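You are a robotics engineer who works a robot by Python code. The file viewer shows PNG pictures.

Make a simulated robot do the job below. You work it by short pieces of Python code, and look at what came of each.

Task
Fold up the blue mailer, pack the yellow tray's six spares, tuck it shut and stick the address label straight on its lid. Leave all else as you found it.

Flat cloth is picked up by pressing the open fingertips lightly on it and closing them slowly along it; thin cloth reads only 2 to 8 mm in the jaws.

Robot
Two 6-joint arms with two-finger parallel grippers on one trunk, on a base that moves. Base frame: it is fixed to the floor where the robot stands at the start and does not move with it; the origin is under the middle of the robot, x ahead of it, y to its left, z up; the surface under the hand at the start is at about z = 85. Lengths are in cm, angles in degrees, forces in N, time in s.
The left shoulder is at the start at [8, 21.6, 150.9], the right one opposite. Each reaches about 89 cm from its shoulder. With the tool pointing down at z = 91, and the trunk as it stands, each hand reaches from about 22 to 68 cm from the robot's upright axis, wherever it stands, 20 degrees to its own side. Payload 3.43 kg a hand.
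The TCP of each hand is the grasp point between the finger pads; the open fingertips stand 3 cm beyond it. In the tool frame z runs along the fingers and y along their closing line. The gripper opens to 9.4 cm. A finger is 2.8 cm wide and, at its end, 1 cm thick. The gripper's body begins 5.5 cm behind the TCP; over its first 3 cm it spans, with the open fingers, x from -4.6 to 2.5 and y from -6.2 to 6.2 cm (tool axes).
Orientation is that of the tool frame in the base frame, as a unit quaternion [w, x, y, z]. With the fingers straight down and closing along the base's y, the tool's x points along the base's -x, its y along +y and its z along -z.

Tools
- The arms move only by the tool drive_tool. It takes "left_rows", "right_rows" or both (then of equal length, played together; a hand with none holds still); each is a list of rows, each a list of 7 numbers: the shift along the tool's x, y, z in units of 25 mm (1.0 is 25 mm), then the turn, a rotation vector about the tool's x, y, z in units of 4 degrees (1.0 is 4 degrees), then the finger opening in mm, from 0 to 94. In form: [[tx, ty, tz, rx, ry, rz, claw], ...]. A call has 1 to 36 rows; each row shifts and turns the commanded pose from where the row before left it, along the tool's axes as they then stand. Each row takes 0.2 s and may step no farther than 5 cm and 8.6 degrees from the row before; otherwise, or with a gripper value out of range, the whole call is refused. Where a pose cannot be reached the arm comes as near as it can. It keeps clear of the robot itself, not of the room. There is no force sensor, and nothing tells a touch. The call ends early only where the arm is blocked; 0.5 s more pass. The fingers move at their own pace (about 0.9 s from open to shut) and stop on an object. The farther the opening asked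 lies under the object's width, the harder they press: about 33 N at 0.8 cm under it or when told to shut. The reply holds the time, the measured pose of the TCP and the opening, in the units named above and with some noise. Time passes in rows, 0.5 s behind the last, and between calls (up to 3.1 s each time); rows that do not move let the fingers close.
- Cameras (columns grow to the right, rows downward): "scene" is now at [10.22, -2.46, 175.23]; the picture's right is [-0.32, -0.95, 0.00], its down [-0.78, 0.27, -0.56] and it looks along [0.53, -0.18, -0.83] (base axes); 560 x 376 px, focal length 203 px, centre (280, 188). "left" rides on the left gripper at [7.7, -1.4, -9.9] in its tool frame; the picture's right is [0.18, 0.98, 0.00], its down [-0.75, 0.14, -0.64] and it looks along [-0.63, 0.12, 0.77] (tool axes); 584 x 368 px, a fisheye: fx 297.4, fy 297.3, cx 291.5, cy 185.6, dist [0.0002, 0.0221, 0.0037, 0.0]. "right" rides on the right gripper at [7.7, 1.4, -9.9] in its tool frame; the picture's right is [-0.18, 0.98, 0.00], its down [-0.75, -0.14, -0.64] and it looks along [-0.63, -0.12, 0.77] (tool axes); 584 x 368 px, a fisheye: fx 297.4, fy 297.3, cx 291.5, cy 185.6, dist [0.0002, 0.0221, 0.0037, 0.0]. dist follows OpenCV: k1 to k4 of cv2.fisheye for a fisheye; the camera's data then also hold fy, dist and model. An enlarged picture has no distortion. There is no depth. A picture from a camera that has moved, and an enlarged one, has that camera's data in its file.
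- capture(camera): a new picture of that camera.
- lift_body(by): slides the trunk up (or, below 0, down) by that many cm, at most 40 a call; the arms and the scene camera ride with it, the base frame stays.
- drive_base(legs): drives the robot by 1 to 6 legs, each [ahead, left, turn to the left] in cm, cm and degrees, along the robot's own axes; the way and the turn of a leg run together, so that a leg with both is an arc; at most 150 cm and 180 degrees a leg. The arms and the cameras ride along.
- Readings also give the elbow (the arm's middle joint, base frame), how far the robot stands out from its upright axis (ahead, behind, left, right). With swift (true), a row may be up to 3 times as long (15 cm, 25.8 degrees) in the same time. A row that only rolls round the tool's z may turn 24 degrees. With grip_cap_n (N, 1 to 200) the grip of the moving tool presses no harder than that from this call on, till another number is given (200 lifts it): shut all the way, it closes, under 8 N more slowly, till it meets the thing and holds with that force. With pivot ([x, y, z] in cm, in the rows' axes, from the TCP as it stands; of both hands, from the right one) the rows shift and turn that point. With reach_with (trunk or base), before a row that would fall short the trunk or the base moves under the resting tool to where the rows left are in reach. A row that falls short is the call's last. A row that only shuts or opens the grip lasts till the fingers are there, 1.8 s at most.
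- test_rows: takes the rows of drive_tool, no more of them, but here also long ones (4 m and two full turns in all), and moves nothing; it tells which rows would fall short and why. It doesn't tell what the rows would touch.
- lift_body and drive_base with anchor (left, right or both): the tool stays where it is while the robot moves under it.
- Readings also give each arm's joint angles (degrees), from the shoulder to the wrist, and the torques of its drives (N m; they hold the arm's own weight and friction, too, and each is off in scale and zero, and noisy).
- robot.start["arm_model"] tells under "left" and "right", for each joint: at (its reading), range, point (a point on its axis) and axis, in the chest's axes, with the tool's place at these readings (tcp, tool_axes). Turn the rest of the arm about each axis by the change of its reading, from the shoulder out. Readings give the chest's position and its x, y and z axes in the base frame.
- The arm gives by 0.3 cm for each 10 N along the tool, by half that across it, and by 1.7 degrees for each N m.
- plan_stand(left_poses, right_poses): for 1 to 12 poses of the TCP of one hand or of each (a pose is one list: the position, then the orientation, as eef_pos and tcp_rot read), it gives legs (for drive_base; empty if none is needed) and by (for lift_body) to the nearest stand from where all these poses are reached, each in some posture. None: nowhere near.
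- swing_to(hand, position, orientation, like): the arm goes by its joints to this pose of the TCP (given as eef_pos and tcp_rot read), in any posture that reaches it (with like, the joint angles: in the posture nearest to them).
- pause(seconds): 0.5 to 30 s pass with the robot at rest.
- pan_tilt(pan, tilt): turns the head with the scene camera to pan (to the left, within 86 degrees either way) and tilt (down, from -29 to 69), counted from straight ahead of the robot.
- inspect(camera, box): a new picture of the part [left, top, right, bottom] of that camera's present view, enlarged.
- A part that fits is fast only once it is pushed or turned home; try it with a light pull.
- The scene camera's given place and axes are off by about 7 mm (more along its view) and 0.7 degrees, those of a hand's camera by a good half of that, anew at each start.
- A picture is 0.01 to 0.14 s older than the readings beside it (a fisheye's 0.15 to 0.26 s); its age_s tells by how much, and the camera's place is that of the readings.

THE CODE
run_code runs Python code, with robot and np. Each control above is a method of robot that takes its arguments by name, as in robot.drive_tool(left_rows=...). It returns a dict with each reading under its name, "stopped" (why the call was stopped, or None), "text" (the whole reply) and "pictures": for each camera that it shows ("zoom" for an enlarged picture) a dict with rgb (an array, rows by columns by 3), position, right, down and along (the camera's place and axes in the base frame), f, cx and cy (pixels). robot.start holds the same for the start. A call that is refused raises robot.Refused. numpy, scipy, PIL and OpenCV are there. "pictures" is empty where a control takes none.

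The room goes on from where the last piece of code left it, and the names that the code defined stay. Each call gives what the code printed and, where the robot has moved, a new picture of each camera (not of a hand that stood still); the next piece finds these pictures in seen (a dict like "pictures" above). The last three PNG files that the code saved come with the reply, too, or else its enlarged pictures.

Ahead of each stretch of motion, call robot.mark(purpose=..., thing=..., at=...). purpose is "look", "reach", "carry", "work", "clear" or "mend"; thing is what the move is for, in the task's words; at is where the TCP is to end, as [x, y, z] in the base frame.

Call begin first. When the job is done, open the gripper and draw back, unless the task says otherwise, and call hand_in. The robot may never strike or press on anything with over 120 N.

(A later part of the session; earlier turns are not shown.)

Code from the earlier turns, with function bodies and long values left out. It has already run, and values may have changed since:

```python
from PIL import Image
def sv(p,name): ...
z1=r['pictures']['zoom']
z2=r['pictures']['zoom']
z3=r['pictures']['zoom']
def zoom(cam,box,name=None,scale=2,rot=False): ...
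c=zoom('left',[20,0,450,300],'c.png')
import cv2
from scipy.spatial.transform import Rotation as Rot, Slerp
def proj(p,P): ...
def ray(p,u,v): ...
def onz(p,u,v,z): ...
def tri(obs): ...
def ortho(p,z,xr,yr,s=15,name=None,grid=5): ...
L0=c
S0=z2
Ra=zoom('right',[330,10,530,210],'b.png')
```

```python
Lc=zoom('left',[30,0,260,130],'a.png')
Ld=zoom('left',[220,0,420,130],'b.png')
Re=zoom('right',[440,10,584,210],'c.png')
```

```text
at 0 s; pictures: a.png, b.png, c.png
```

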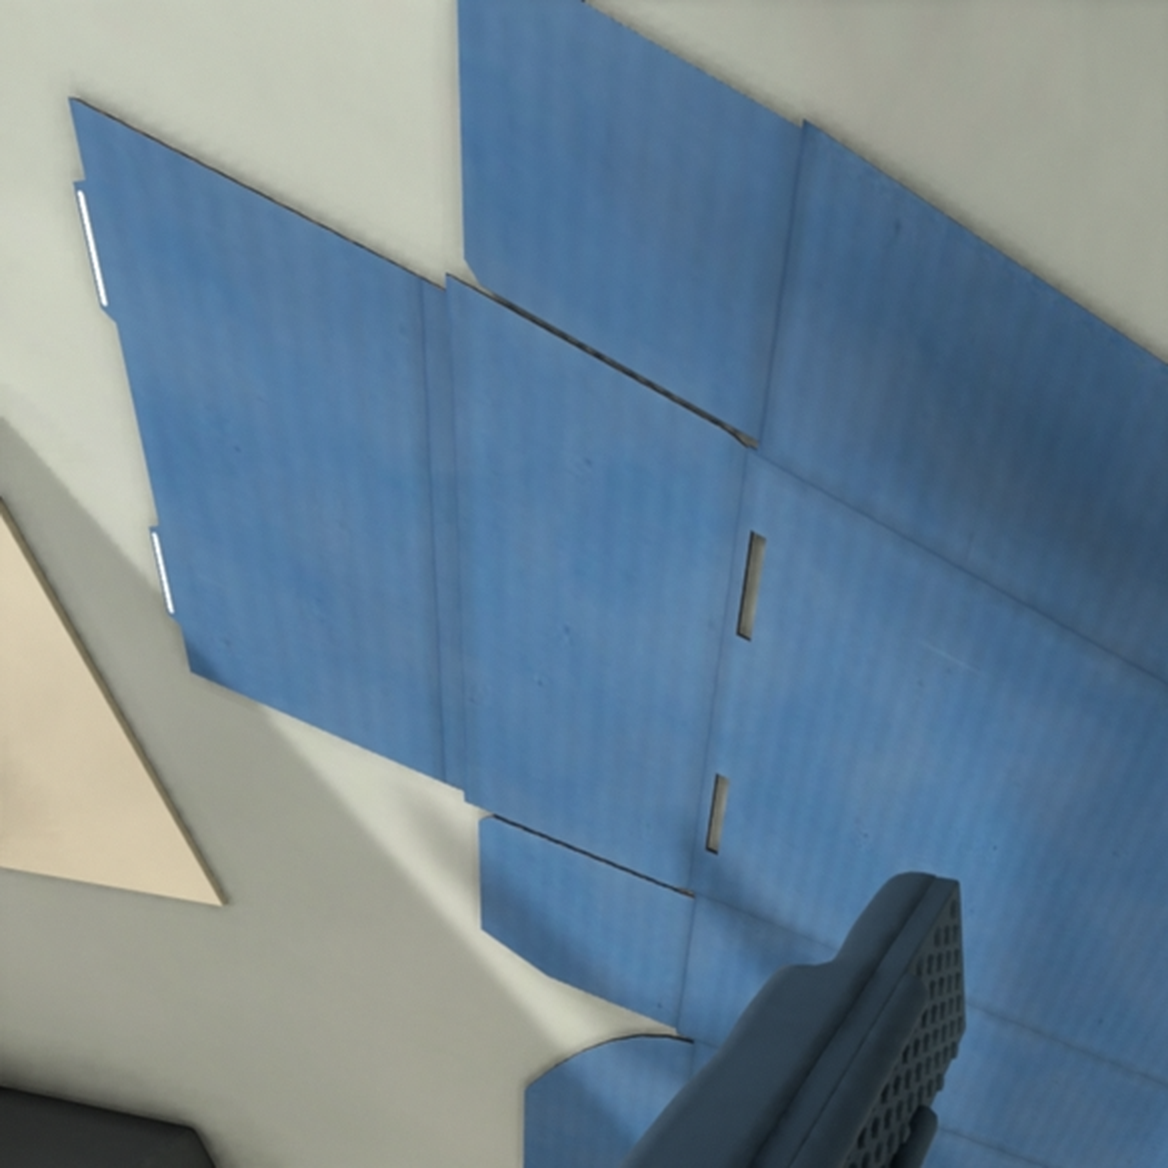

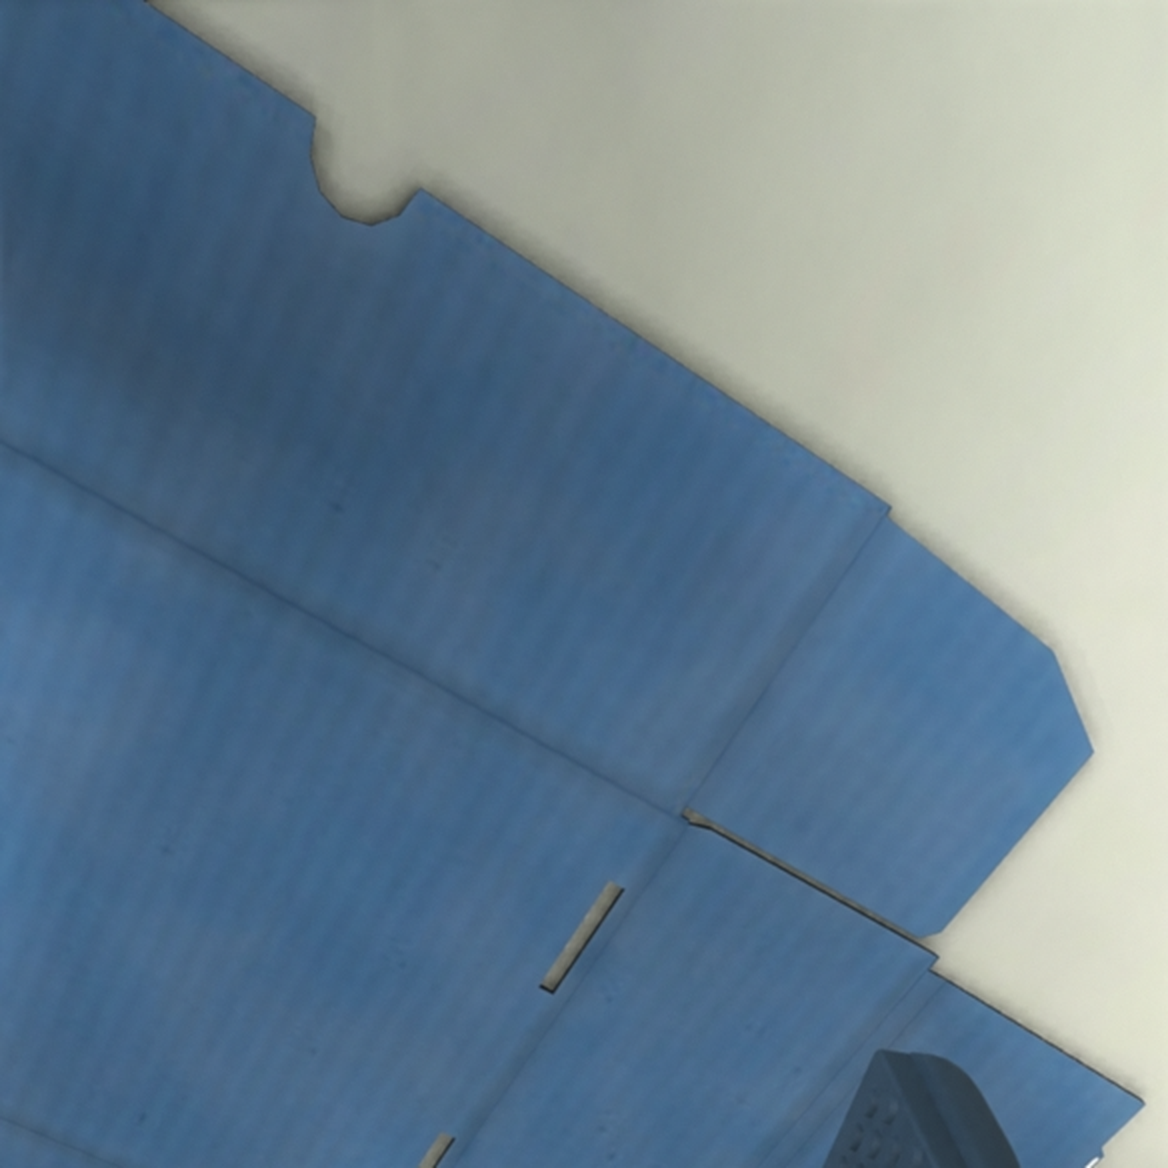

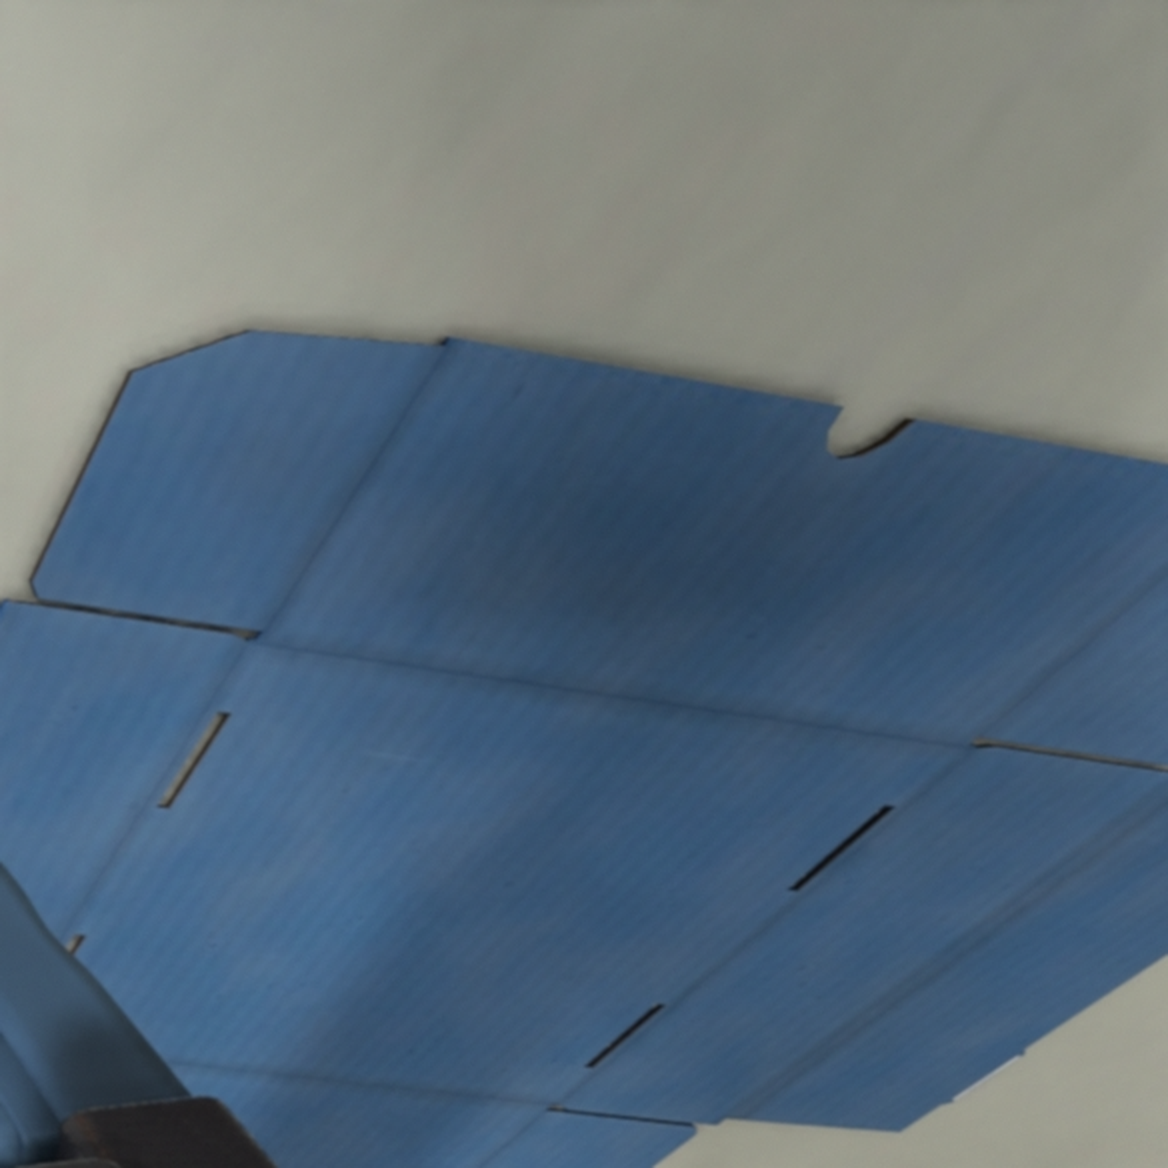

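```python
def T2(*obs): return tri([(p,u/2,v/2) for p,u,v in obs])
pts={
'Rin_front':[(Lc,69,98),(Ra,168,514)],
'Rin_back':[(Lc,191,671),(Ra,38,953)],
'Rout_front':[(Lc,446,274),(Ra,466,528)],
'Rout_back':[(Lc,465,801),(Ra,248,993)],
'baseFR':[(Lc,757,449),(Ra,744,571)],
'frontR':[(Lc,804,120),(Ra,950,241)],
'slotR1a':[(Lc,766,537),(Ra,713,652)],
'slotR1b':[(Lc,750,640),(Ra,646,755)],
'earBR':[(Lc,482,928),(Ra,208,1104)],
'notchR':[(Ld,316,118),(Re,841,407)],
'notchL':[(Ld,421,188),(Re,913,419)],
'baseFL':[(Ld,681,817),(Re,972,744)],
'slotL1a':[(Ld,624,889),(Re,893,807)],
'slotL1b':[(Ld,553,993),(Re,797,890)],
'earFR1':[(L0,325,39),(Ra,604,279)],
'earFR2':[(L0,393,43),(Ra,734,233)],
'baseBL':[(L0,789,709),(Re,549,1107)],
'Lin_back':[(L0,953,765),(Re,900,1131)],
}
P3={}
for k,o in pts.items():
    X,e=T2(*o); P3[k]=X; print(k,X,np.round(e[0],2))
```

```text
Rin_front [ 45.09 -40.12  85.63] 0.14
Rin_back [ 59.37 -44.69  85.45] 0.22
Rout_front [ 46.92 -32.21  85.51] 0.09
Rout_back [ 62.7  -37.26  85.29] 0.17
baseFR [ 49.46 -24.49  85.52] 0.03
frontR [ 42.22 -22.19  85.49] 0.01
slotR1a [ 51.78 -24.61  85.49] 0.03
slotR1b [ 54.96 -25.63  85.47] 0.06
earBR [ 68.39 -38.59  85.23] 0.2
notchR [ 45.74 -11.28  85.48] 0.07
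notchL [46.41 -9.18 85.45] 0.08
baseFL [57.3  -0.56 85.36] 0.07
slotL1a [59.42 -1.4  85.3 ] 0.09
slotL1b [62.6  -2.42 85.28] 0.06
earFR1 [ 41.54 -29.95  85.56] 0.02
earFR2 [ 41.14 -27.26  85.62] 0.03
baseBL [73.25 -5.56 85.17] 0.03
Lin_back [77.62 10.52 84.98] 0.21
at 0 s; pictures: none, as the robot has not moved
```

```python
a=zoom('scene',[90,200,400,330],'a.png')
b=zoom('left',[380,0,584,160],'b.png')
c=zoom('scene',[220,225,350,290],'c.png')
```

```text
at 0 s; pictures: a.png, b.png, c.png
```

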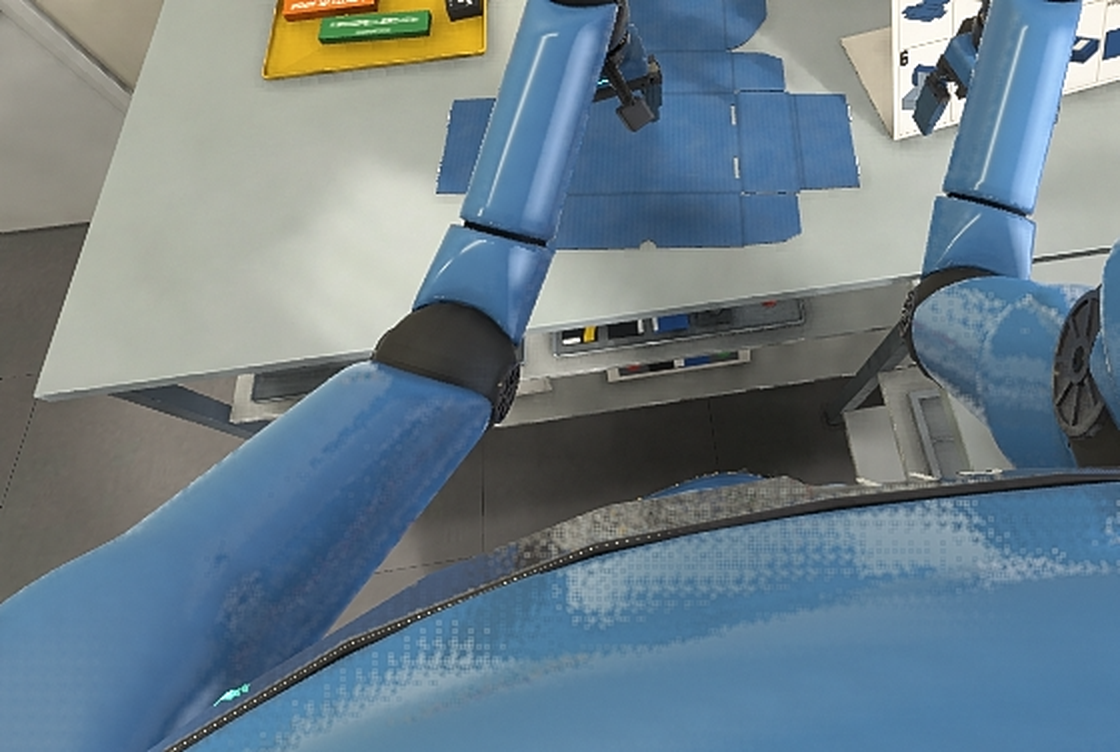

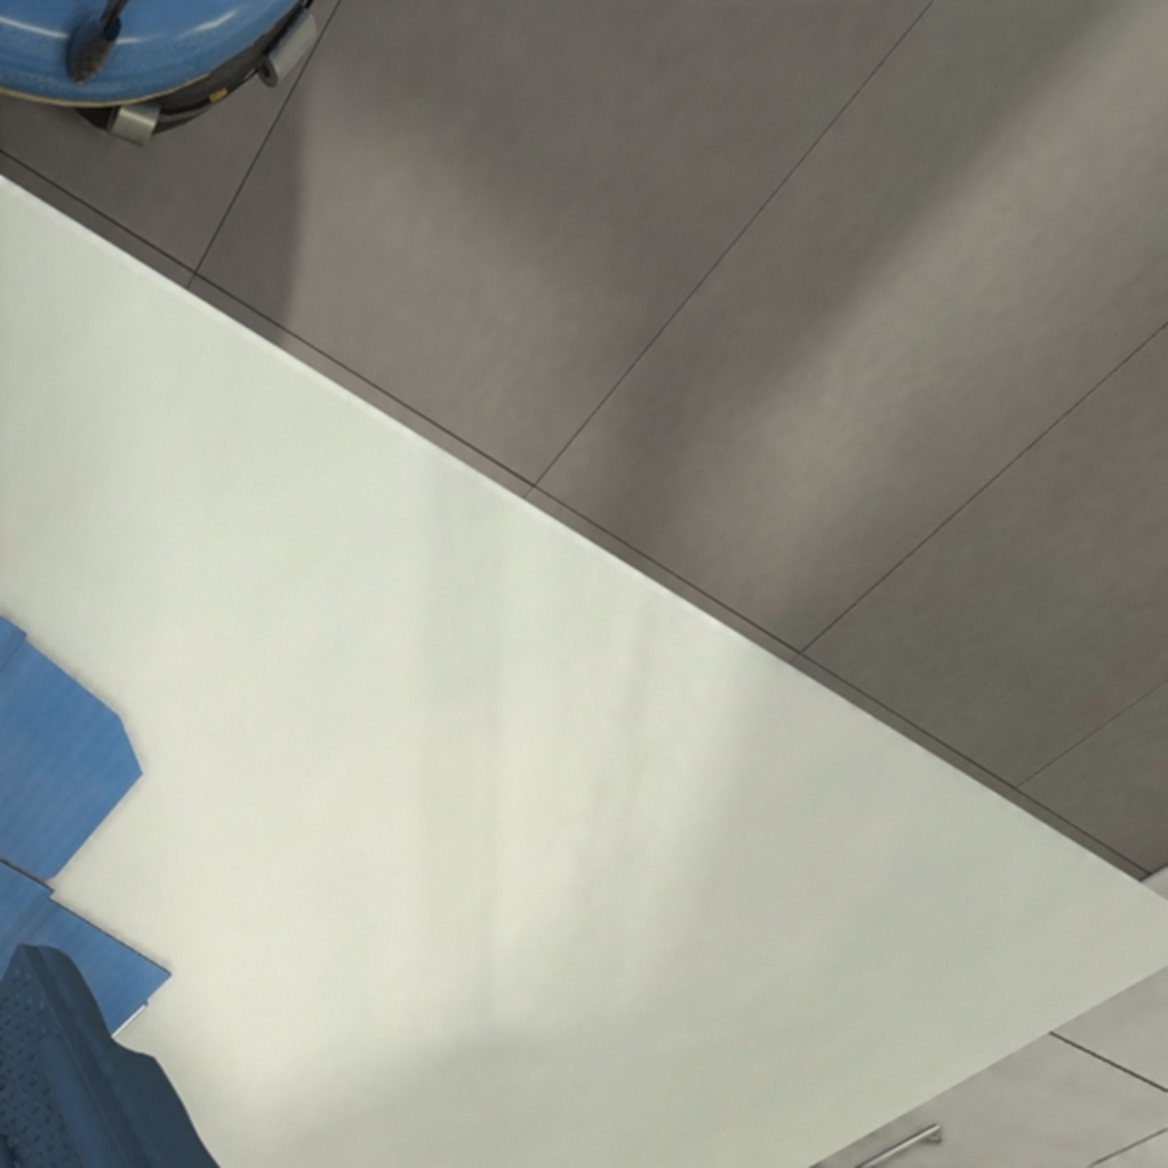

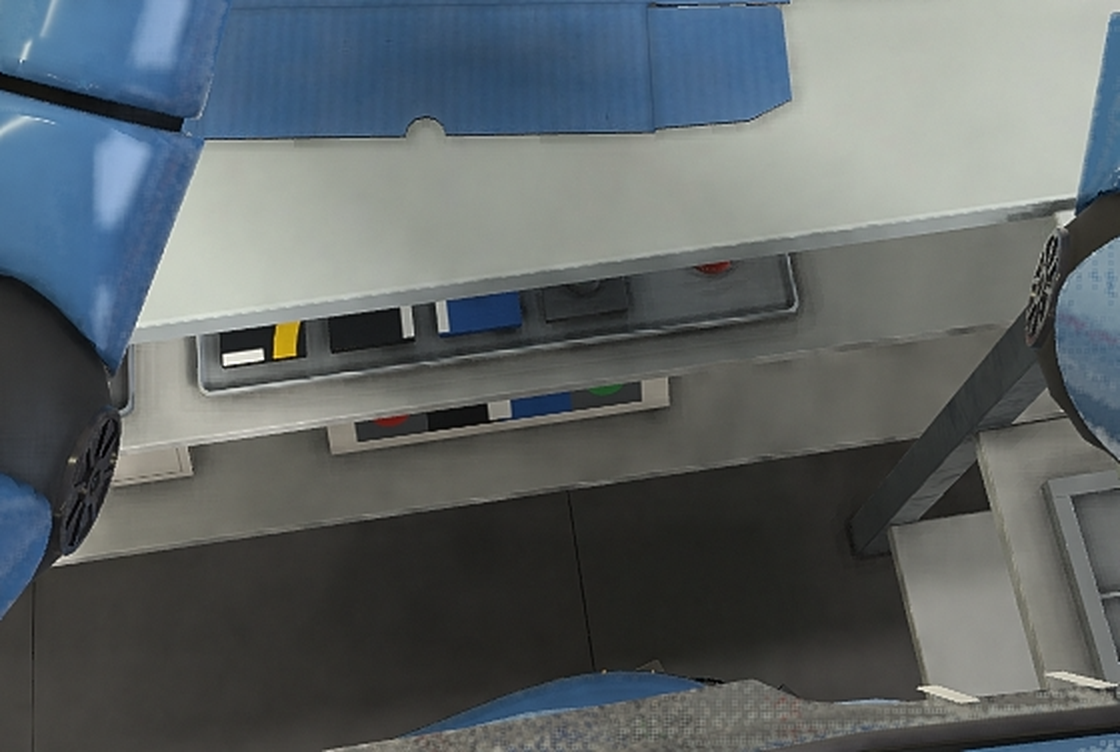

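```python
def Z(p,u,v,z,s=2): return onz(p,u/s,v/s,z)
print('table edge',Z(a,35,398,85.1),Z(c,140,326,85.1),Z(c,1075,196,85.1),Z(b,0,178,85.1),Z(b,1140,880,85.1))
print('leg foot',Z(c,858,556,0),Z(c,890,553,0))
for z in (5,10,15,20,30,40): print('low shelf',z,Z(c,60,566,z),Z(c,900,443,z))
for z in (30,40,50,60): print('up shelf',z,Z(c,130,452,z),Z(c,1000,328,z))
print('base wheel',Z(b,130,140,7),Z(b,0,98,25),Z(c,640,662,7),Z(c,600,670,25))
print('tray',[Z(z3,u,v,86.5,1) for u,v in [(78,295),(468,252),(462,76),(112,105)]])
print('table back',Z(z3,0,112,85.1,1),Z(z3,540,56,85.1,1))
D0=zoom('scene',[310,115,360,160])
print('disp foot',Z(D0,392,605,85.1),Z(D0,312,405,85.1), 'L',Z(L0,208,793,85.1))
print('label TL',T2((D0,422,290),(L0,91,836)),'BL',T2((D0,518,520),(L0,13,738)))
print('disp top back left',T2((D0,345,255),(L0,137,855)))
print('card',Z(z1,123,352,85.1,1),Z(z1,416,277,85.1,1),Z(z1,62,236,85.1,1),Z(L0,185,580,85.1))
print('side cart',Z(c,890,530,10),Z(c,980,432,45),Z(c,920,690,10))
ortho(z3,88.5,(80,110),(-2,42),25,'a.png');
```

```text
table edge [52.49 63.18 85.1 ] [42.05  7.18 85.1 ] [ 32.79 -41.7   85.1 ] [38.96 -3.55 85.1 ] [50.08 56.09 85.1 ]
leg foot [ 29.63 -42.54   0.  ] [ 28.91 -45.47   0.  ]
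low shelf 5 [51.43 27.04  5.  ] [ 36.75 -49.29   5.  ]
low shelf 10 [50.22 26.17 10.  ] [ 35.97 -47.91  10.  ]
low shelf 15 [49.01 25.3  15.  ] [ 35.19 -46.54  15.  ]
low shelf 20 [47.8  24.44 20.  ] [ 34.41 -45.16  20.  ]
low shelf 30 [45.38 22.7  30.  ] [ 32.86 -42.41  30.  ]
low shelf 40 [42.96 20.97 40.  ] [ 31.3  -39.66  40.  ]
up shelf 30 [51.93 15.9  30.  ] [ 38.48 -54.24  30.  ]
up shelf 40 [49.05 14.63 40.  ] [ 36.54 -50.68  40.  ]
up shelf 50 [46.18 13.37 50.  ] [ 34.59 -47.11  50.  ]
up shelf 60 [43.31 12.11 60.  ] [ 32.64 -43.55  60.  ]
base wheel [21.28 21.56  7.  ] [24.89  5.88 25.  ] [ 27.16 -19.45   7.  ] [ 25.82 -14.51  25.  ]
tray [array([91.14, 36.8 , 86.5 ]), array([85.01,  4.21, 86.5 ]), array([106.79,   0.91,  86.5 ]), array([113.71,  33.39,  86.5 ])]
table back [117.86  44.27  85.1 ] [108.6   -6.94  85.1 ]
disp foot [ 84.99 -56.9   85.1 ] [ 95.57 -58.64  85.1 ] L [ 94.08 -58.93  85.1 ]
label TL (array([ 91.73, -60.31,  92.72]), [0.666984033089102, 0.6669840330891084]) BL (array([ 79.76, -57.88,  93.09]), [0.6847731632012877, 0.6847731632012807])
disp top back left (array([ 94.69, -58.79,  92.37]), [0.69804230426455, 0.6980423042645311])
card [ 51.87 -47.97  85.1 ] [ 49.77 -89.85  85.1 ] [ 70.99 -48.78  85.1 ] [ 69.46 -48.94  85.1 ]
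side cart [ 29.56 -43.84  10.  ] [ 29.36 -44.05  45.  ] [ 17.28 -40.75  10.  ]
at 0 s; pictures: a.png
```

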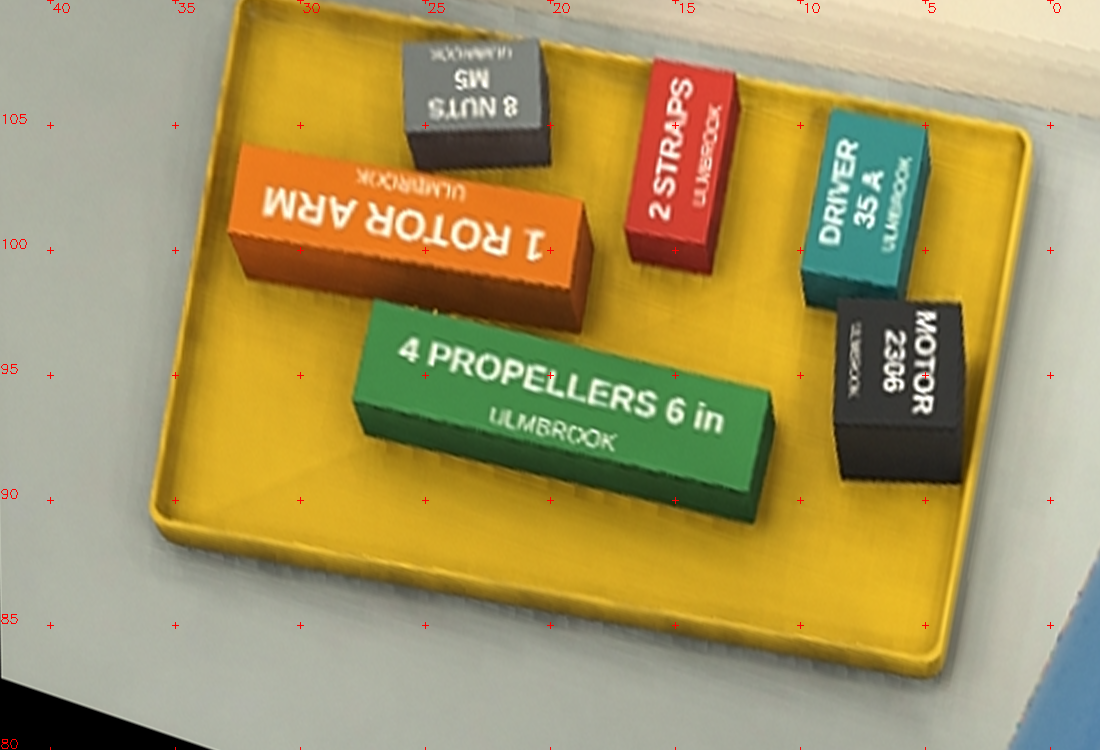

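```python
from scipy.optimize import least_squares
AM=robot.start['arm_model']
def rv(axis,deg): 
    a=np.asarray(axis,float); return Rot.from_rotvec(a/np.linalg.norm(a)*np.radians(deg)).as_matrix()
def q2R(q): return Rot.from_quat([q[1],q[2],q[3],q[0]]).as_matrix()
def R2q(R): x,y,z,w=Rot.from_matrix(R).as_quat(); return [w,x,y,z]
print(np.array(AM['right']['tool_axes']), q2R(robot.start['right_tcp_rot']))
def fk(h,q,full=False):
    m=AM[h]; R=np.eye(3); t=np.zeros(3); pts=[]; axs=[]
    for i in range(7):
        a=np.array(m['axis'][i]); p=np.array(m['point'][i])
        pts.append(R@p+t); axs.append(R@a)
        if i==2: continue
        Ri=rv(a,q[i]-m['at'][i]); t=R@(p-Ri@p)+t; R=R@Ri
    P=R@np.array(m['tcp'])+t; RR=R@Rot.from_matrix(np.array(m['tool_axes']).T).as_matrix()
    return (P,RR,np.array(pts),np.array(axs)) if full else (P,RR)
IDX=[0,1,3,4,5,6]
def ik1(h,P,R,q0,it=40):
    q=np.array(q0,float)
    for _ in range(it):
        p,r,pts,axs=fk(h,q,True)
        e=np.r_[P-p,20*Rot.from_matrix(R@r.T).as_rotvec()]
        if np.linalg.norm(e)<0.01: break
        J=np.array([np.r_[np.cross(axs[i],p-pts[i]),20*axs[i]] for i in IDX]).T
        dq=np.degrees(np.linalg.solve(J.T@J+0.3*np.eye(6),J.T@e))
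        dq*=min(1,25/np.abs(dq).max()); q[IDX]+=dq; q[3]=max(q[3],2)
    return q,np.linalg.norm(e)
def margin(h,q):
    r=np.array(AM[h]['range']); m=np.minimum(q-r[:,0],r[:,1]-q); return m[IDX].min()
print(fk('left',[0,0,0,0,0,0,0],True)); print(fk('right',[0,0,0,0,0,0,0],True))
# blank geometry
th=np.radians(-18.1); U=np.array([np.cos(th),np.sin(th),0]); V=np.array([-np.sin(th),np.cos(th),0]); Zu=np.array([0,0,1.])
C=(P3['baseFR']+P3['baseBL'])/2; print(C)
def ortho_b(p,z,ur,vr,s,name,grid=2):
    us=np.arange(ur[1],ur[0],-1/s); vs=np.arange(vr[1],vr[0],-1/s)
    A,B=np.meshgrid(us,vs,indexing='ij'); P=C+A[...,None]*U+B[...,None]*V; P[...,2]=z
    uv=(proj(p,P)-0.5).astype(np.float32)
    im=cv2.remap(p['rgb'],uv[...,0],uv[...,1],cv2.INTER_CUBIC)
    for x in range(int(np.ceil(ur[0]/grid))*grid,int(ur[1])+1,grid):
        r=int(round((ur[1]-x)*s)); cv2.putText(im,str(x),(0,r+4),0,0.4,(255,0,0),1)
        for y in range(int(np.ceil(vr[0]/grid))*grid,int(vr[1])+1,grid):
            cc=int(round((vr[1]-y)*s)); cv2.drawMarker(im,(cc,r),(255,0,0),cv2.MARKER_CROSS,3,1)
    for y in range(int(np.ceil(vr[0]/grid))*grid,int(vr[1])+1,grid):
        cc=int(round((vr[1]-y)*s)); cv2.putText(im,str(y),(cc-8,12),0,0.4,(255,0,0),1)
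    Image.fromarray(im).save(name); return im
S1=zoom('scene',[240,135,340,235])
ortho_b(S1,85.3,(-18,44),(-32,4),20,'a.png');
for k,X in P3.items(): print(k,np.round([(X-C)@U,(X-C)@V],2))
```

```text
[[-1.  0. -0.]
 [ 0.  1. -0.]
 [ 0. -0. -1.]] [[-1.  0.  0.]
 [-0.  1. -0.]
 [-0. -0. -1.]]
(array([  7.98,  21.57, -88.49]), array([[-1.,  0.,  0.],
       [ 0.,  1., -0.],
       [-0., -0., -1.]]), array([[  7.96,  21.58,  10.21],
       [  7.97,  21.58,   0.02],
       [  7.97,  21.58, -10.85],
       [ 11.67,  21.58, -36.22],
       [  7.98,  21.58, -46.39],
       [  7.98,  21.58, -67.99],
       [  7.98,  21.57, -74.99]]), array([[-0.,  0.,  1.],
       [-0., -1.,  0.],
       [ 0.,  0.,  0.],
       [-0., -1.,  0.],
       [-0.,  0.,  1.],
       [-0., -1.,  0.],
       [-0.,  0.,  1.]]))
(array([  7.98, -21.56, -88.47]), array([[-1.,  0.,  0.],
       [ 0.,  1., -0.],
       [-0., -0., -1.]]), array([[  7.96, -21.54,  10.21],
       [  7.97, -21.54,   0.03],
       [  7.97, -21.54, -10.85],
       [ 11.68, -21.55, -36.22],
       [  7.97, -21.55, -46.37],
       [  7.98, -21.55, -67.97],
       [  7.97, -21.55, -74.97]]), array([[ 0., -0., -1.],
       [ 0., -1.,  0.],
       [ 0.,  0.,  0.],
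       [ 0., -1.,  0.],
       [ 0., -0., -1.],
       [ 0., -1.,  0.],
       [ 0., -0., -1.]]))
[ 61.35 -15.03  85.34]
Rin_front [ -7.66 -28.9 ]
Rin_back [  7.34 -28.81]
Rout_front [ -8.38 -20.81]
Rout_back [  8.19 -20.72]
baseFR [ -8.36 -12.69]
frontR [-15.96 -12.76]
slotR1a [ -6.12 -12.09]
slotR1b [ -2.79 -12.07]
earBR [ 14.01 -20.21]
notchR [-16.    -1.29]
notchL [-16.02   0.91]
baseFL [-8.35 12.49]
slotL1a [-6.07 12.35]
slotL1b [-2.73 12.37]
earFR1 [-14.2  -20.34]
earFR2 [-15.41 -17.9 ]
baseBL [ 8.36 12.69]
Lin_back [ 7.52 29.34]
at 0 s; pictures: a.png
```

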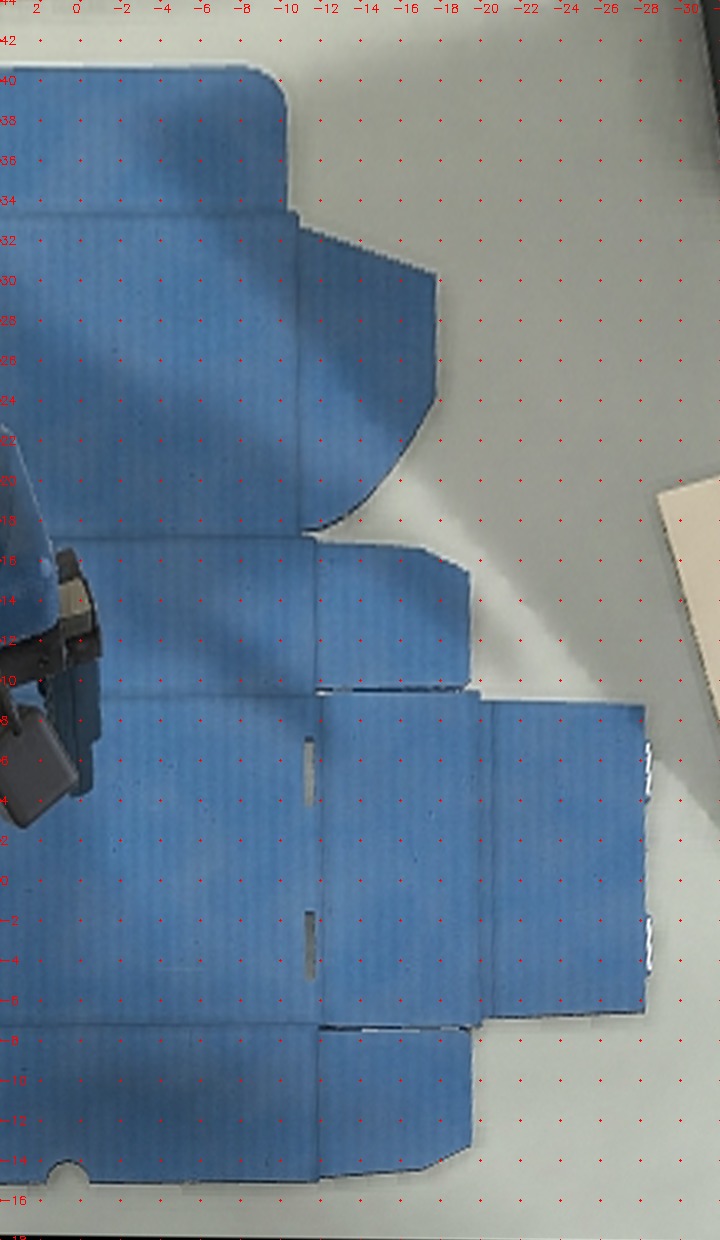

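```python
r=robot.capture(camera='left'); print(r.keys(), r['text'])
st=robot.start
def drawpts(p,segs,name,scale=2,color=(255,0,0)):
    im=cv2.resize(p['rgb'],None,fx=scale,fy=scale,interpolation=cv2.INTER_CUBIC)
    for sg in segs:
        sg=np.asarray(sg,float); pp=np.concatenate([np.linspace(a,b,8) for a,b in zip(sg[:-1],sg[1:])])
        ok=((pp-p['position'])@p['along'])>0.5
        uv=proj(p,pp)*scale-0.5
        for i in range(len(uv)-1):
            if ok[i] and ok[i+1] and np.abs(uv[i:i+2]).max()<1e4: cv2.line(im,tuple(np.round(uv[i]*16).astype(int)),tuple(np.round(uv[i+1]*16).astype(int)),color,1,cv2.LINE_AA,4)
    if name: Image.fromarray(im).save(name)
    return im
def fingersegs(P,R,g):
    out=[]
    for s in (-1,1):
        for y in (g/2,g/2+1):
            out.append([P+R@np.array(v) for v in [(-1.4,s*y,-5.5),(-1.4,s*y,3),(1.4,s*y,3),(1.4,s*y,-5.5)]])
        out.append([P+R@np.array(v) for v in [(-1.4,s*g/2,0),(1.4,s*g/2,0)]])
    out.append([P+R@np.array(v) for v in [(2.5,-6.2,-5.5),(2.5,6.2,-5.5),(2.5,6.2,-8.5),(2.5,-6.2,-8.5),(2.5,-6.2,-5.5)]])
    return out
Lf=zoom('left',[80,95,240,255]); Lg=zoom('left',[340,125,500,285])
P=np.array(st['left_eef_pos']);R=q2R(st['left_tcp_rot'])
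drawpts(Lf,fingersegs(P,R,9.39),'a.png',1.5); drawpts(Lg,fingersegs(P,R,9.39),'b.png',1.5)
h=zoom('scene',[335,160,375,205],'c.png')
```

```text
dict_keys(['stopped', 'text', 'taken', 'pictures']) taken
at 0 s; pictures: a.png, b.png, c.png
```

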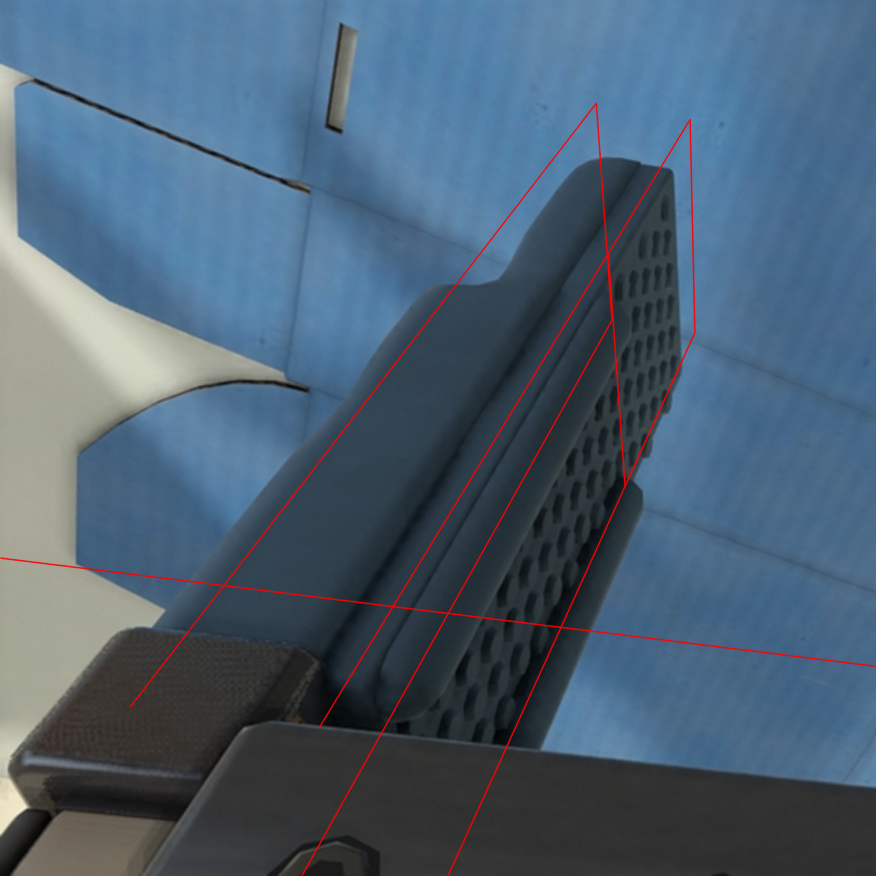

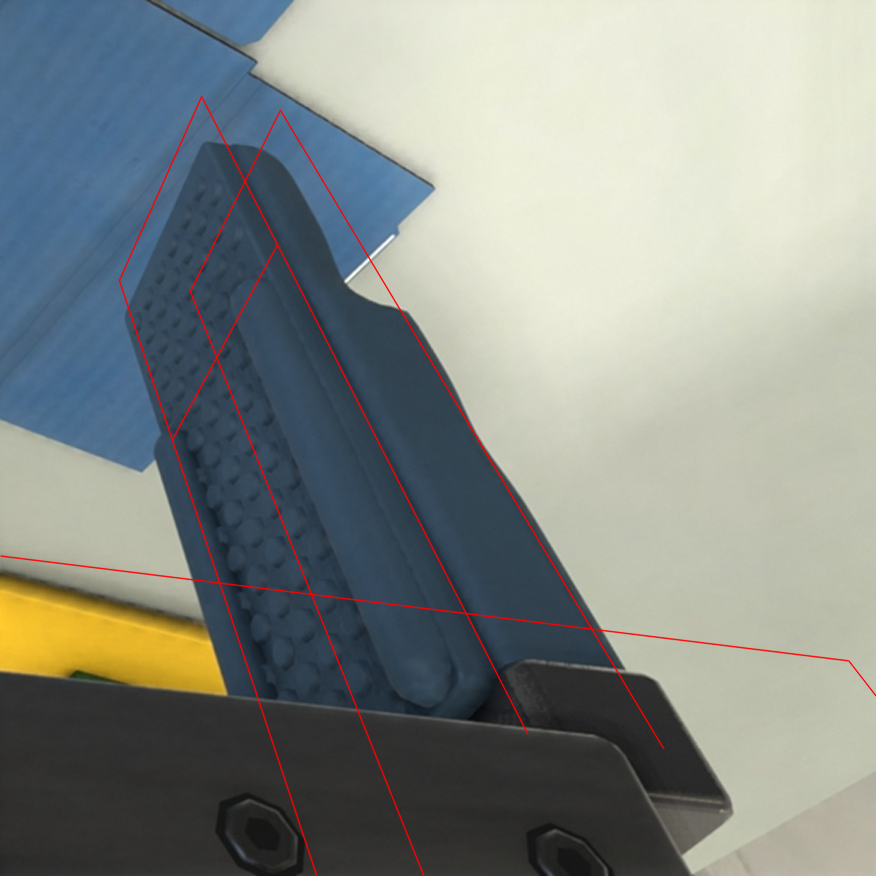

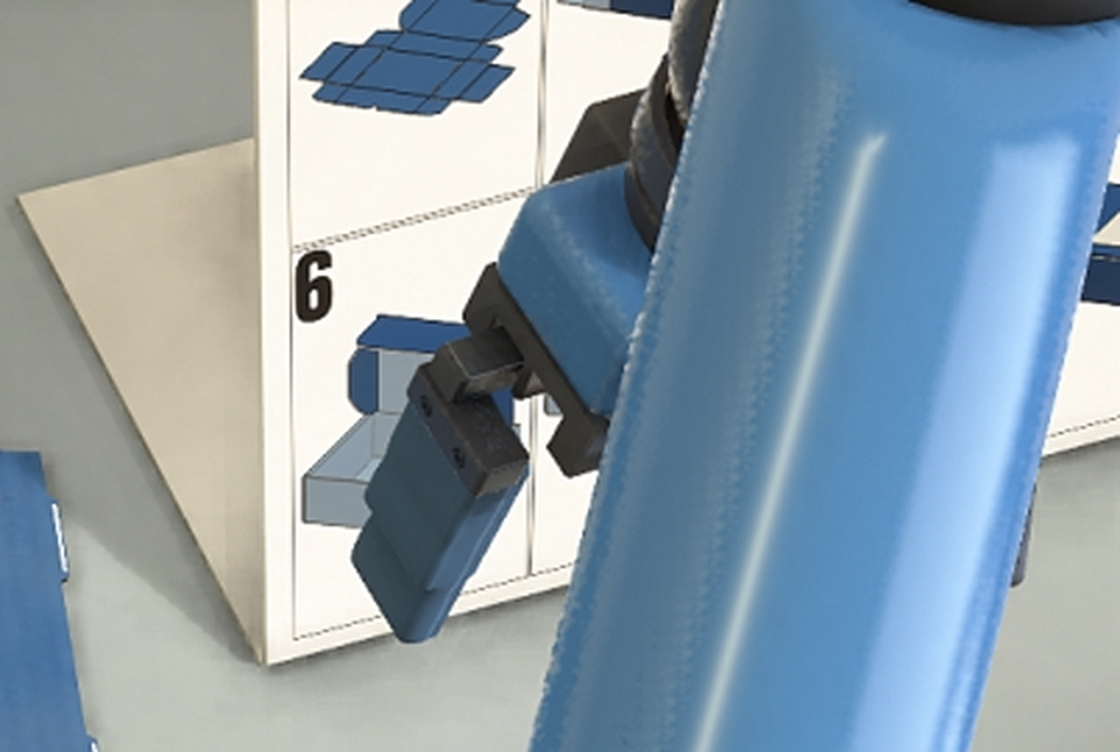

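```python
lib=r'''
def nrm(v): v=np.asarray(v,float); return v/np.linalg.norm(v)
def Rzx(z,x):
    z=nrm(z); x=np.asarray(x,float); x=nrm(x-(x@z)*z); return np.array([x,np.cross(z,x),z]).T
def B(u,v,z=0): return np.array([C[0],C[1],ZT])+u*U+v*V+z*Zu
def D(u,v,z=0): return u*U+v*V+z*Zu
def toB(P): d=np.asarray(P)-B(0,0,0); return np.stack([d@U,d@V,d@Zu],-1)
def setbox(cx,cy,deg):
    global C,U,V,BA
    t=np.radians(deg); BA=deg; C=np.array([cx,cy,ZT]); U=np.array([np.cos(t),np.sin(t),0]); V=np.array([-np.sin(t),np.cos(t),0])
def ang(Ra,Rb): return np.degrees(np.linalg.norm(Rot.from_matrix(Ra.T@Rb).as_rotvec()))
def at(pt,R,loc,g): return (np.asarray(pt)-R@np.asarray(loc,float),R,g)
def lerp(a,b,t):
    r=Rot.from_matrix(a[1].T@b[1]).as_rotvec()
    return (a[0]+(b[0]-a[0])*t,a[1]@Rot.from_rotvec(r*t).as_matrix(),a[2]+(b[2]-a[2])*t)
def dense(ps,k=20):
    return [lerp(a,b,t) for a,b in zip(ps[:-1],ps[1:]) for t in np.arange(k)/k]+[ps[-1]]
def chaikin(ps,n=2,rad=4.0):
    for _ in range(n):
        o=[ps[0]]
        for i in range(1,len(ps)-1):
            la=np.linalg.norm(ps[i][0]-ps[i-1][0])+1e-6; lb=np.linalg.norm(ps[i][0]-ps[i+1][0])+1e-6
            o+= [lerp(ps[i],ps[i-1],min(.3,rad/la)),lerp(ps[i],ps[i+1],min(.3,rad/lb))]
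        ps=o+[ps[-1]]
    return ps
def route(ps,v=3.5,w=7.0,n=None,smooth=True,ease=True,rad=3.0):
    """rows (poses) along the waypoints ps, ps[0] = present pose; v cm, w deg per row"""
    d=dense(chaikin(ps,2,rad) if smooth else ps,12)
    c=np.r_[0,np.cumsum([max(np.linalg.norm(a[0]-b[0])/v,ang(a[1],b[1])/w,abs(a[2]-b[2])/3.0,1e-6) for a,b in zip(d[:-1],d[1:])])]
    if n is None: n=max(1,int(np.ceil(c[-1]+(1.5 if ease else 0)-1e-3)))
    wt=np.ones(n)
    if ease and n>=4: wt[0]=wt[-1]=0.4; wt[1]=wt[-2]=0.85
    s=np.cumsum(wt)/wt.sum()*c[-1]; out=[]
    for x in s:
        i=min(max(np.searchsorted(c,x)-1,0),len(d)-2); out.append(lerp(d[i],d[i+1],min(1,(x-c[i])/(c[i+1]-c[i]))))
    return out
def torows(start,ps):
    rows=[]; a=start
    for b in ps:
        t=a[1].T@(b[0]-a[0])/2.5; r=np.degrees(Rot.from_matrix(a[1].T@b[1]).as_rotvec())/4
        rows.append([float(x) for x in (*t,*r,min(94,max(0,b[2]*10)))]); a=b
    return rows
def meas(h,r=None):
    r=r or LAST; return (np.array(r[h+'_eef_pos']),q2R(r[h+'_tcp_rot']),r[h+'_opening'])
def chest(r=None):
    r=r or LAST; return np.array(r['chest position']),Rot.from_matrix(np.array(r['chest axes']).T).as_matrix()
def follow(h,ps,q0=None,ch=None):
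    cp,cr=ch or chest(); q=np.array(q0 if q0 is not None else LAST[h+'_joint angles'],float); out=[]
    for p in ps:
        qn,e=ik1(h,cr.T@(p[0]-cp),cr.T@p[1],q); pts=fk(h,qn,True)[2]@cr.T+cp
        out.append(dict(q=qn,e=e,m=margin(h,qn),dq=np.abs(qn-q).max(),elbow=pts[3],wrist=pts[5])); q=qn
    return out
def summ(h,ps,q0=None,ch=None):
    o=follow(h,ps,q0,ch); i=int(np.argmin([x['m'] for x in o]))
    print(h,len(ps),'rows err %.2f margin %.0f@%d dq %.0f elbowz %.0f wristz %.0f minJ6 %.0f'%(max(x['e'] for x in o),o[i]['m'],i,max(x['dq'] for x in o),min(x['elbow'][2] for x in o),min(x['wrist'][2] for x in o),min(abs(x['q'][5]) for x in o)),'q@',np.round(o[i]['q'][IDX]),'qend',np.round(o[-1]['q'][IDX]))
    return o
def report(r,hands=('left','right')):
    for h in hands:
        m=meas(h,r); c=CMD[h]
        print(h,'B',toB(m[0]),'dev',toB(m[0])-toB(c[0]),'rot %.1f'%ang(m[1],c[1]),'open',m[2],'tq',np.array(r[h+'_joint torques'])[IDX])
def pad(L,R):
    if L and R:
        n=max(len(L),len(R)); L=L+[L[-1]]*(n-len(L)); R=R+[R[-1]]*(n-len(R))
    return L,R
def go(L=None,R=None,quiet=False,**kw):
    global LAST
    L,R=pad(L,R); n=len(L or R); k=int(np.ceil(n/36)); sz=int(np.ceil(n/k))
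    for i in range(0,n,sz):
        a={}
        if L: a['left_rows']=torows(CMD['left'],L[i:i+sz])
        if R: a['right_rows']=torows(CMD['right'],R[i:i+sz])
        r=robot.drive_tool(**a,**kw); LAST=r; HIST.append({k:v for k,v in r.items() if k!='pictures'})
        if L: CMD['left']=L[i:i+sz][-1]
        if R: CMD['right']=R[i:i+sz][-1]
        if r['stopped']:
            print('STOPPED',r['stopped'],r['text']); report(r); raise RuntimeError('stopped')
    if not quiet: report(r,[h for h,x in (('left',L),('right',R)) if x])
    return r
def test(L=None,R=None):
    L,R=pad(L,R); a={}
    n=len(L or R); ix=sorted(set(np.linspace(0,n-1,min(n,36)).round().astype(int)))
    if L: a['left_rows']=torows(CMD['left'],[L[i] for i in ix])
    if R: a['right_rows']=torows(CMD['right'],[R[i] for i in ix])
    print(robot.test_rows(**a)['text'])
def mark(purpose,thing,p): robot.mark(purpose=purpose,thing=thing,at=[round(float(x),1) for x in p])
def shift(p,d,g=None): return (p[0]+d,p[1],p[2] if g is None else g)
'''
open('lib.py','w').write(lib); exec(lib)
ZT=85.1; setbox(61.38,-15.1,-18.1)
LAST=robot.start; HIST=[]
Rd=np.diag([-1.,1,-1])
CMD={'left':(np.array([52.43,-8.45,109.4]),Rd,9.4),'right':(np.array([42.42,-48.17,106.64]),Rd,9.4)}
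# planned stand
stand=np.array([8.86,-1.83,0]); Rs=rv([0,0,1],-10.6); dz=-14
ch=(stand+[0,0,150.85+dz],Rs)
RL=Rzx(D(0,-np.sin(np.radians(20)),-np.cos(np.radians(20))),V)
RR=rv(V,-2.5)@Rzx(-Zu,-V); print(RR[:,1]@U, RR[2,1])
hovL=at(B(3.5,5,7),RL,(0,0,3),7.0); hovR=at(B(-12.2,-5,7),RR,(0,0,3),9.4)
def back(p): return (Rs.T@(p[0]-stand)-[0,0,dz],Rs.T@p[1],p[2])
preL,preR=back(hovL),back(hovR); print(preL[0],preR[0])
pl=route([CMD['left'],preL],n=20); pr=route([CMD['right'],(np.array([37,-36,110.]),lerp(CMD['right'],preR,0.25)[1],9.4),preR],n=20)
ol=summ('left',pl); orr=summ('right',pr); test(pl,pr)
summ('left',[hovL,shift(hovL,-7*Zu)],ol[-1]['q'],ch); summ('right',[hovR,shift(hovR,-7*Zu),shift(hovR,D(8,0,0))],orr[-1]['q'],ch);
```

```text
-0.9990482215818579 -0.04361938736533599
[ 58.32   2.14 108.92] [ 41.19  -6.73 109.1 ]
left 20 rows err 0.01 margin 5@0 dq 6 elbowz 120 wristz 128 minJ6 105 q@ [ -34.   32.   79.    0. -110.   32.] qend [ -14.   30.   79.   21. -106.  -78.]
right 20 rows err 0.00 margin -10@8 dq 5 elbowz 115 wristz 127 minJ6 116 q@ [  15.   -1.  128.   -0. -125.  -49.] qend [ -25.    5.  118.   -2. -121.  -58.]
right hand would fall short: row 1, 2, 3, 4, 5, 6, 8 (row 1: joint 5 at its end (1 is at the shoulder); short by 0.6 cm and 1.0 degrees; no clear posture reaches the last pose from here; it does with the base -14.1 cm ahead and 14.1 to the left; it does with the tool turned by [15.0, -2.0, 1.0] degrees about the base axes; with reach_with the robot looks for a place from which the rows are in reach)
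left 2 rows err 0.01 margin 9@0 dq 11 elbowz 107 wristz 107 minJ6 95 q@ [ -14.   30.   78.   21. -106.  -78.] qend [-14.  29.  68.  20. -95. -82.]
right 3 rows err 0.01 margin -6@0 dq 14 elbowz 101 wristz 109 minJ6 109 q@ [ -25.    5.  118.   -2. -121.  -59.] qend [ -19.   15.  104.   -1. -118.  -64.]
at 0 s; pictures: scene
```

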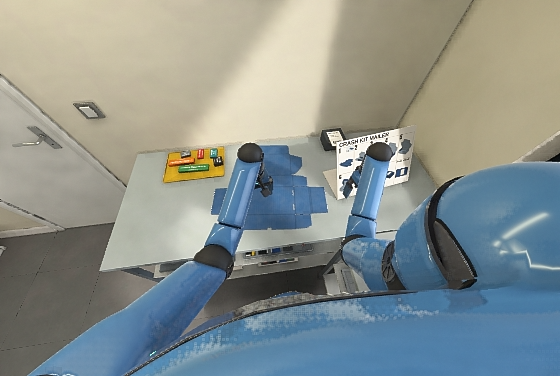

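```python
for dzw in (-46,-42,-38,-34,-30,-26,-22,-18,-14,-10):
    row=[]
    for d in range(20,70,4):
        q,e=ik1('left',np.array([7.97+d,21.58,dzw-20.5]),Rd,[0,20,0,80,0,-100,0])
        row.append('%4.0f'%(-q[5]) if e<0.05 else '   .')
    print(dzw,''.join(row))
print('d  ',''.join('%4d'%d for d in range(20,70,4)))
```

```text
-46   77  78  79  79  78  77  73  67   .   .   .   .   .
-42   83  85  86  87  86  85  82  78  71   .   .   .   .
-38   90  92  93  94  93  92  90  87  82  71   .   .   .
-34   97  99 101 101 101  99  97  94  90  83   .   .   .
-30  105 107 108 108 108 106 104 101  97  92  82   .   .
-26  113 115 116 116 115 113 111 108 104  99  91   .   .
-22  121 123 123 123 122 120 118 115 111 106  99  87   .
-18  131 132 132 131 129 127 124 121 117 112 105  95   .
-14  141 141 140 139 137 134 131 127 123 117 111 102   .
-10  152 151 149 147 144 141 137 133 128 123 116 108   .
d     20  24  28  32  36  40  44  48  52  56  60  64  68
at 0 s; pictures: none, as the robot has not moved
```

```python
dz=-4; ch=(stand+[0,0,150.85+dz],Rs)
hovL=at(B(3.5,5,7),RL,(0,0,3),7.0); hovR=at(B(-12.4,-5,7),RR,(0,0,3),9.4)
preL,preR=back(hovL),back(hovR); print(preL[0],preR[0])
pl=route([CMD['left'],(np.array([55,-1,105.]),lerp(CMD['left'],preL,0.5)[1],8),preL],n=17); pr=route([CMD['right'],(np.array([42,-40,102.]),lerp(CMD['right'],preR,0.2)[1],9.4),preR],n=17)
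ol=summ('left',pl); orr=summ('right',pr); test(pl,pr)
summ('left',[hovL,shift(hovL,-7*Zu)],ol[-1]['q'],ch); summ('right',[hovR,shift(hovR,-7*Zu),shift(hovR,D(8,0,0))],orr[-1]['q'],ch);
```

```text
[58.32  2.14 98.92] [40.99 -6.7  99.1 ]
left 17 rows err 0.01 margin 5@0 dq 8 elbowz 119 wristz 118 minJ6 89 q@ [ -34.   32.   79.    0. -110.   31.] qend [-14.  29.  62.  20. -89. -84.]
right 17 rows err 0.00 margin 0@0 dq 5 elbowz 114 wristz 120 minJ6 103 q@ [  37.   14.  101.   -0. -115.  -39.] qend [ -25.    0.  105.   -1. -103.  -58.]
every row is in reach
left 2 rows err 0.00 margin 26@0 dq 19 elbowz 117 wristz 107 minJ6 75 q@ [-14.  29.  62.  20. -89. -84.] qend [-14.  33.  43.  21. -75. -89.]
right 3 rows err 0.01 margin 12@0 dq 13 elbowz 111 wristz 109 minJ6 91 q@ [ -25.    0.  105.   -1. -103.  -58.] qend [ -19.   11.   92.   -1. -101.  -64.]
at 0 s; pictures: scene
```

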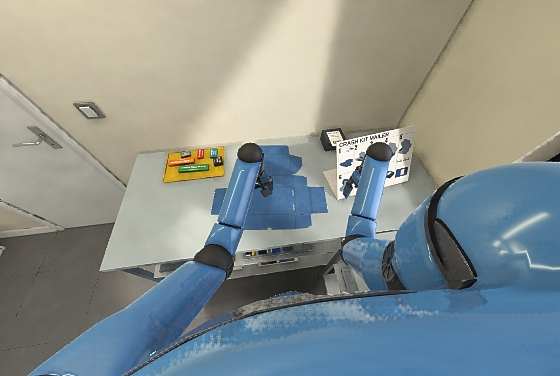

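```python
mark('reach','blue mailer',preR[0])
r=go(pl,pr); print(r['text'])
V1={k:r['pictures'][k] for k in r['pictures']}; M1={h:meas(h) for h in ('left','right')}
```

```text
left B [-8.02 15.41 13.85] dev [ 0.24 -0.02  0.03] rot 0.3 open 6.98 tq [-2.95 17.08  7.87  0.41 -0.14  0.19]
right B [-22.01   1.74  13.93] dev [-0.02  0.09 -0.07] rot 0.5 open 9.38 tq [0.74 8.54 7.81 0.01 0.24 0.04]
time: 3.9
left_eef_pos: [58.54, 2.04, 98.95]
left_tcp_rot: [0.112, 0.741, 0.649, -0.132]
left_opening: 6.98
left_joint angles: [-13.7, 29.6, 0.0, 61.8, 19.9, -89.4, -83.7]
left_joint torques: [-2.95, 17.08, -0.18, 7.87, 0.41, -0.14, 0.19]
left_elbow: [28.43, 16.53, 120.78]
right_eef_pos: [41.0, -6.61, 99.03]
right_tcp_rot: [0.015, -0.657, 0.753, -0.02]
right_opening: 9.38
right_joint angles: [-25.4, 0.0, 0.0, 105.4, -1.7, -103.2, -57.3]
right_joint torques: [0.74, 8.54, 0.7, 7.81, 0.01, 0.24, 0.04]
right_elbow: [11.48, -20.08, 114.39]
left joints allow a turn about the tool's z of: [80.0, -250.0]
right joints allow a turn about the tool's z of: [230.0, -110.0]
trunk travel left (down, up): [-84.0, 0.0]
robot x, y, heading: [-0.12, -0.12, 0.3]
stands out: [64.2, 33.2, 30.4, 30.9]
chest position: [0.04, -0.02, 150.85]
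chest axes: [[1.0, 0.0, -0.0003], [0.0, 1.0, -0.0001], [0.0003, 0.0001, 1.0]]
head pan, tilt: [-18.8, 55.9]
at 4 s; pictures: scene, right, left
```

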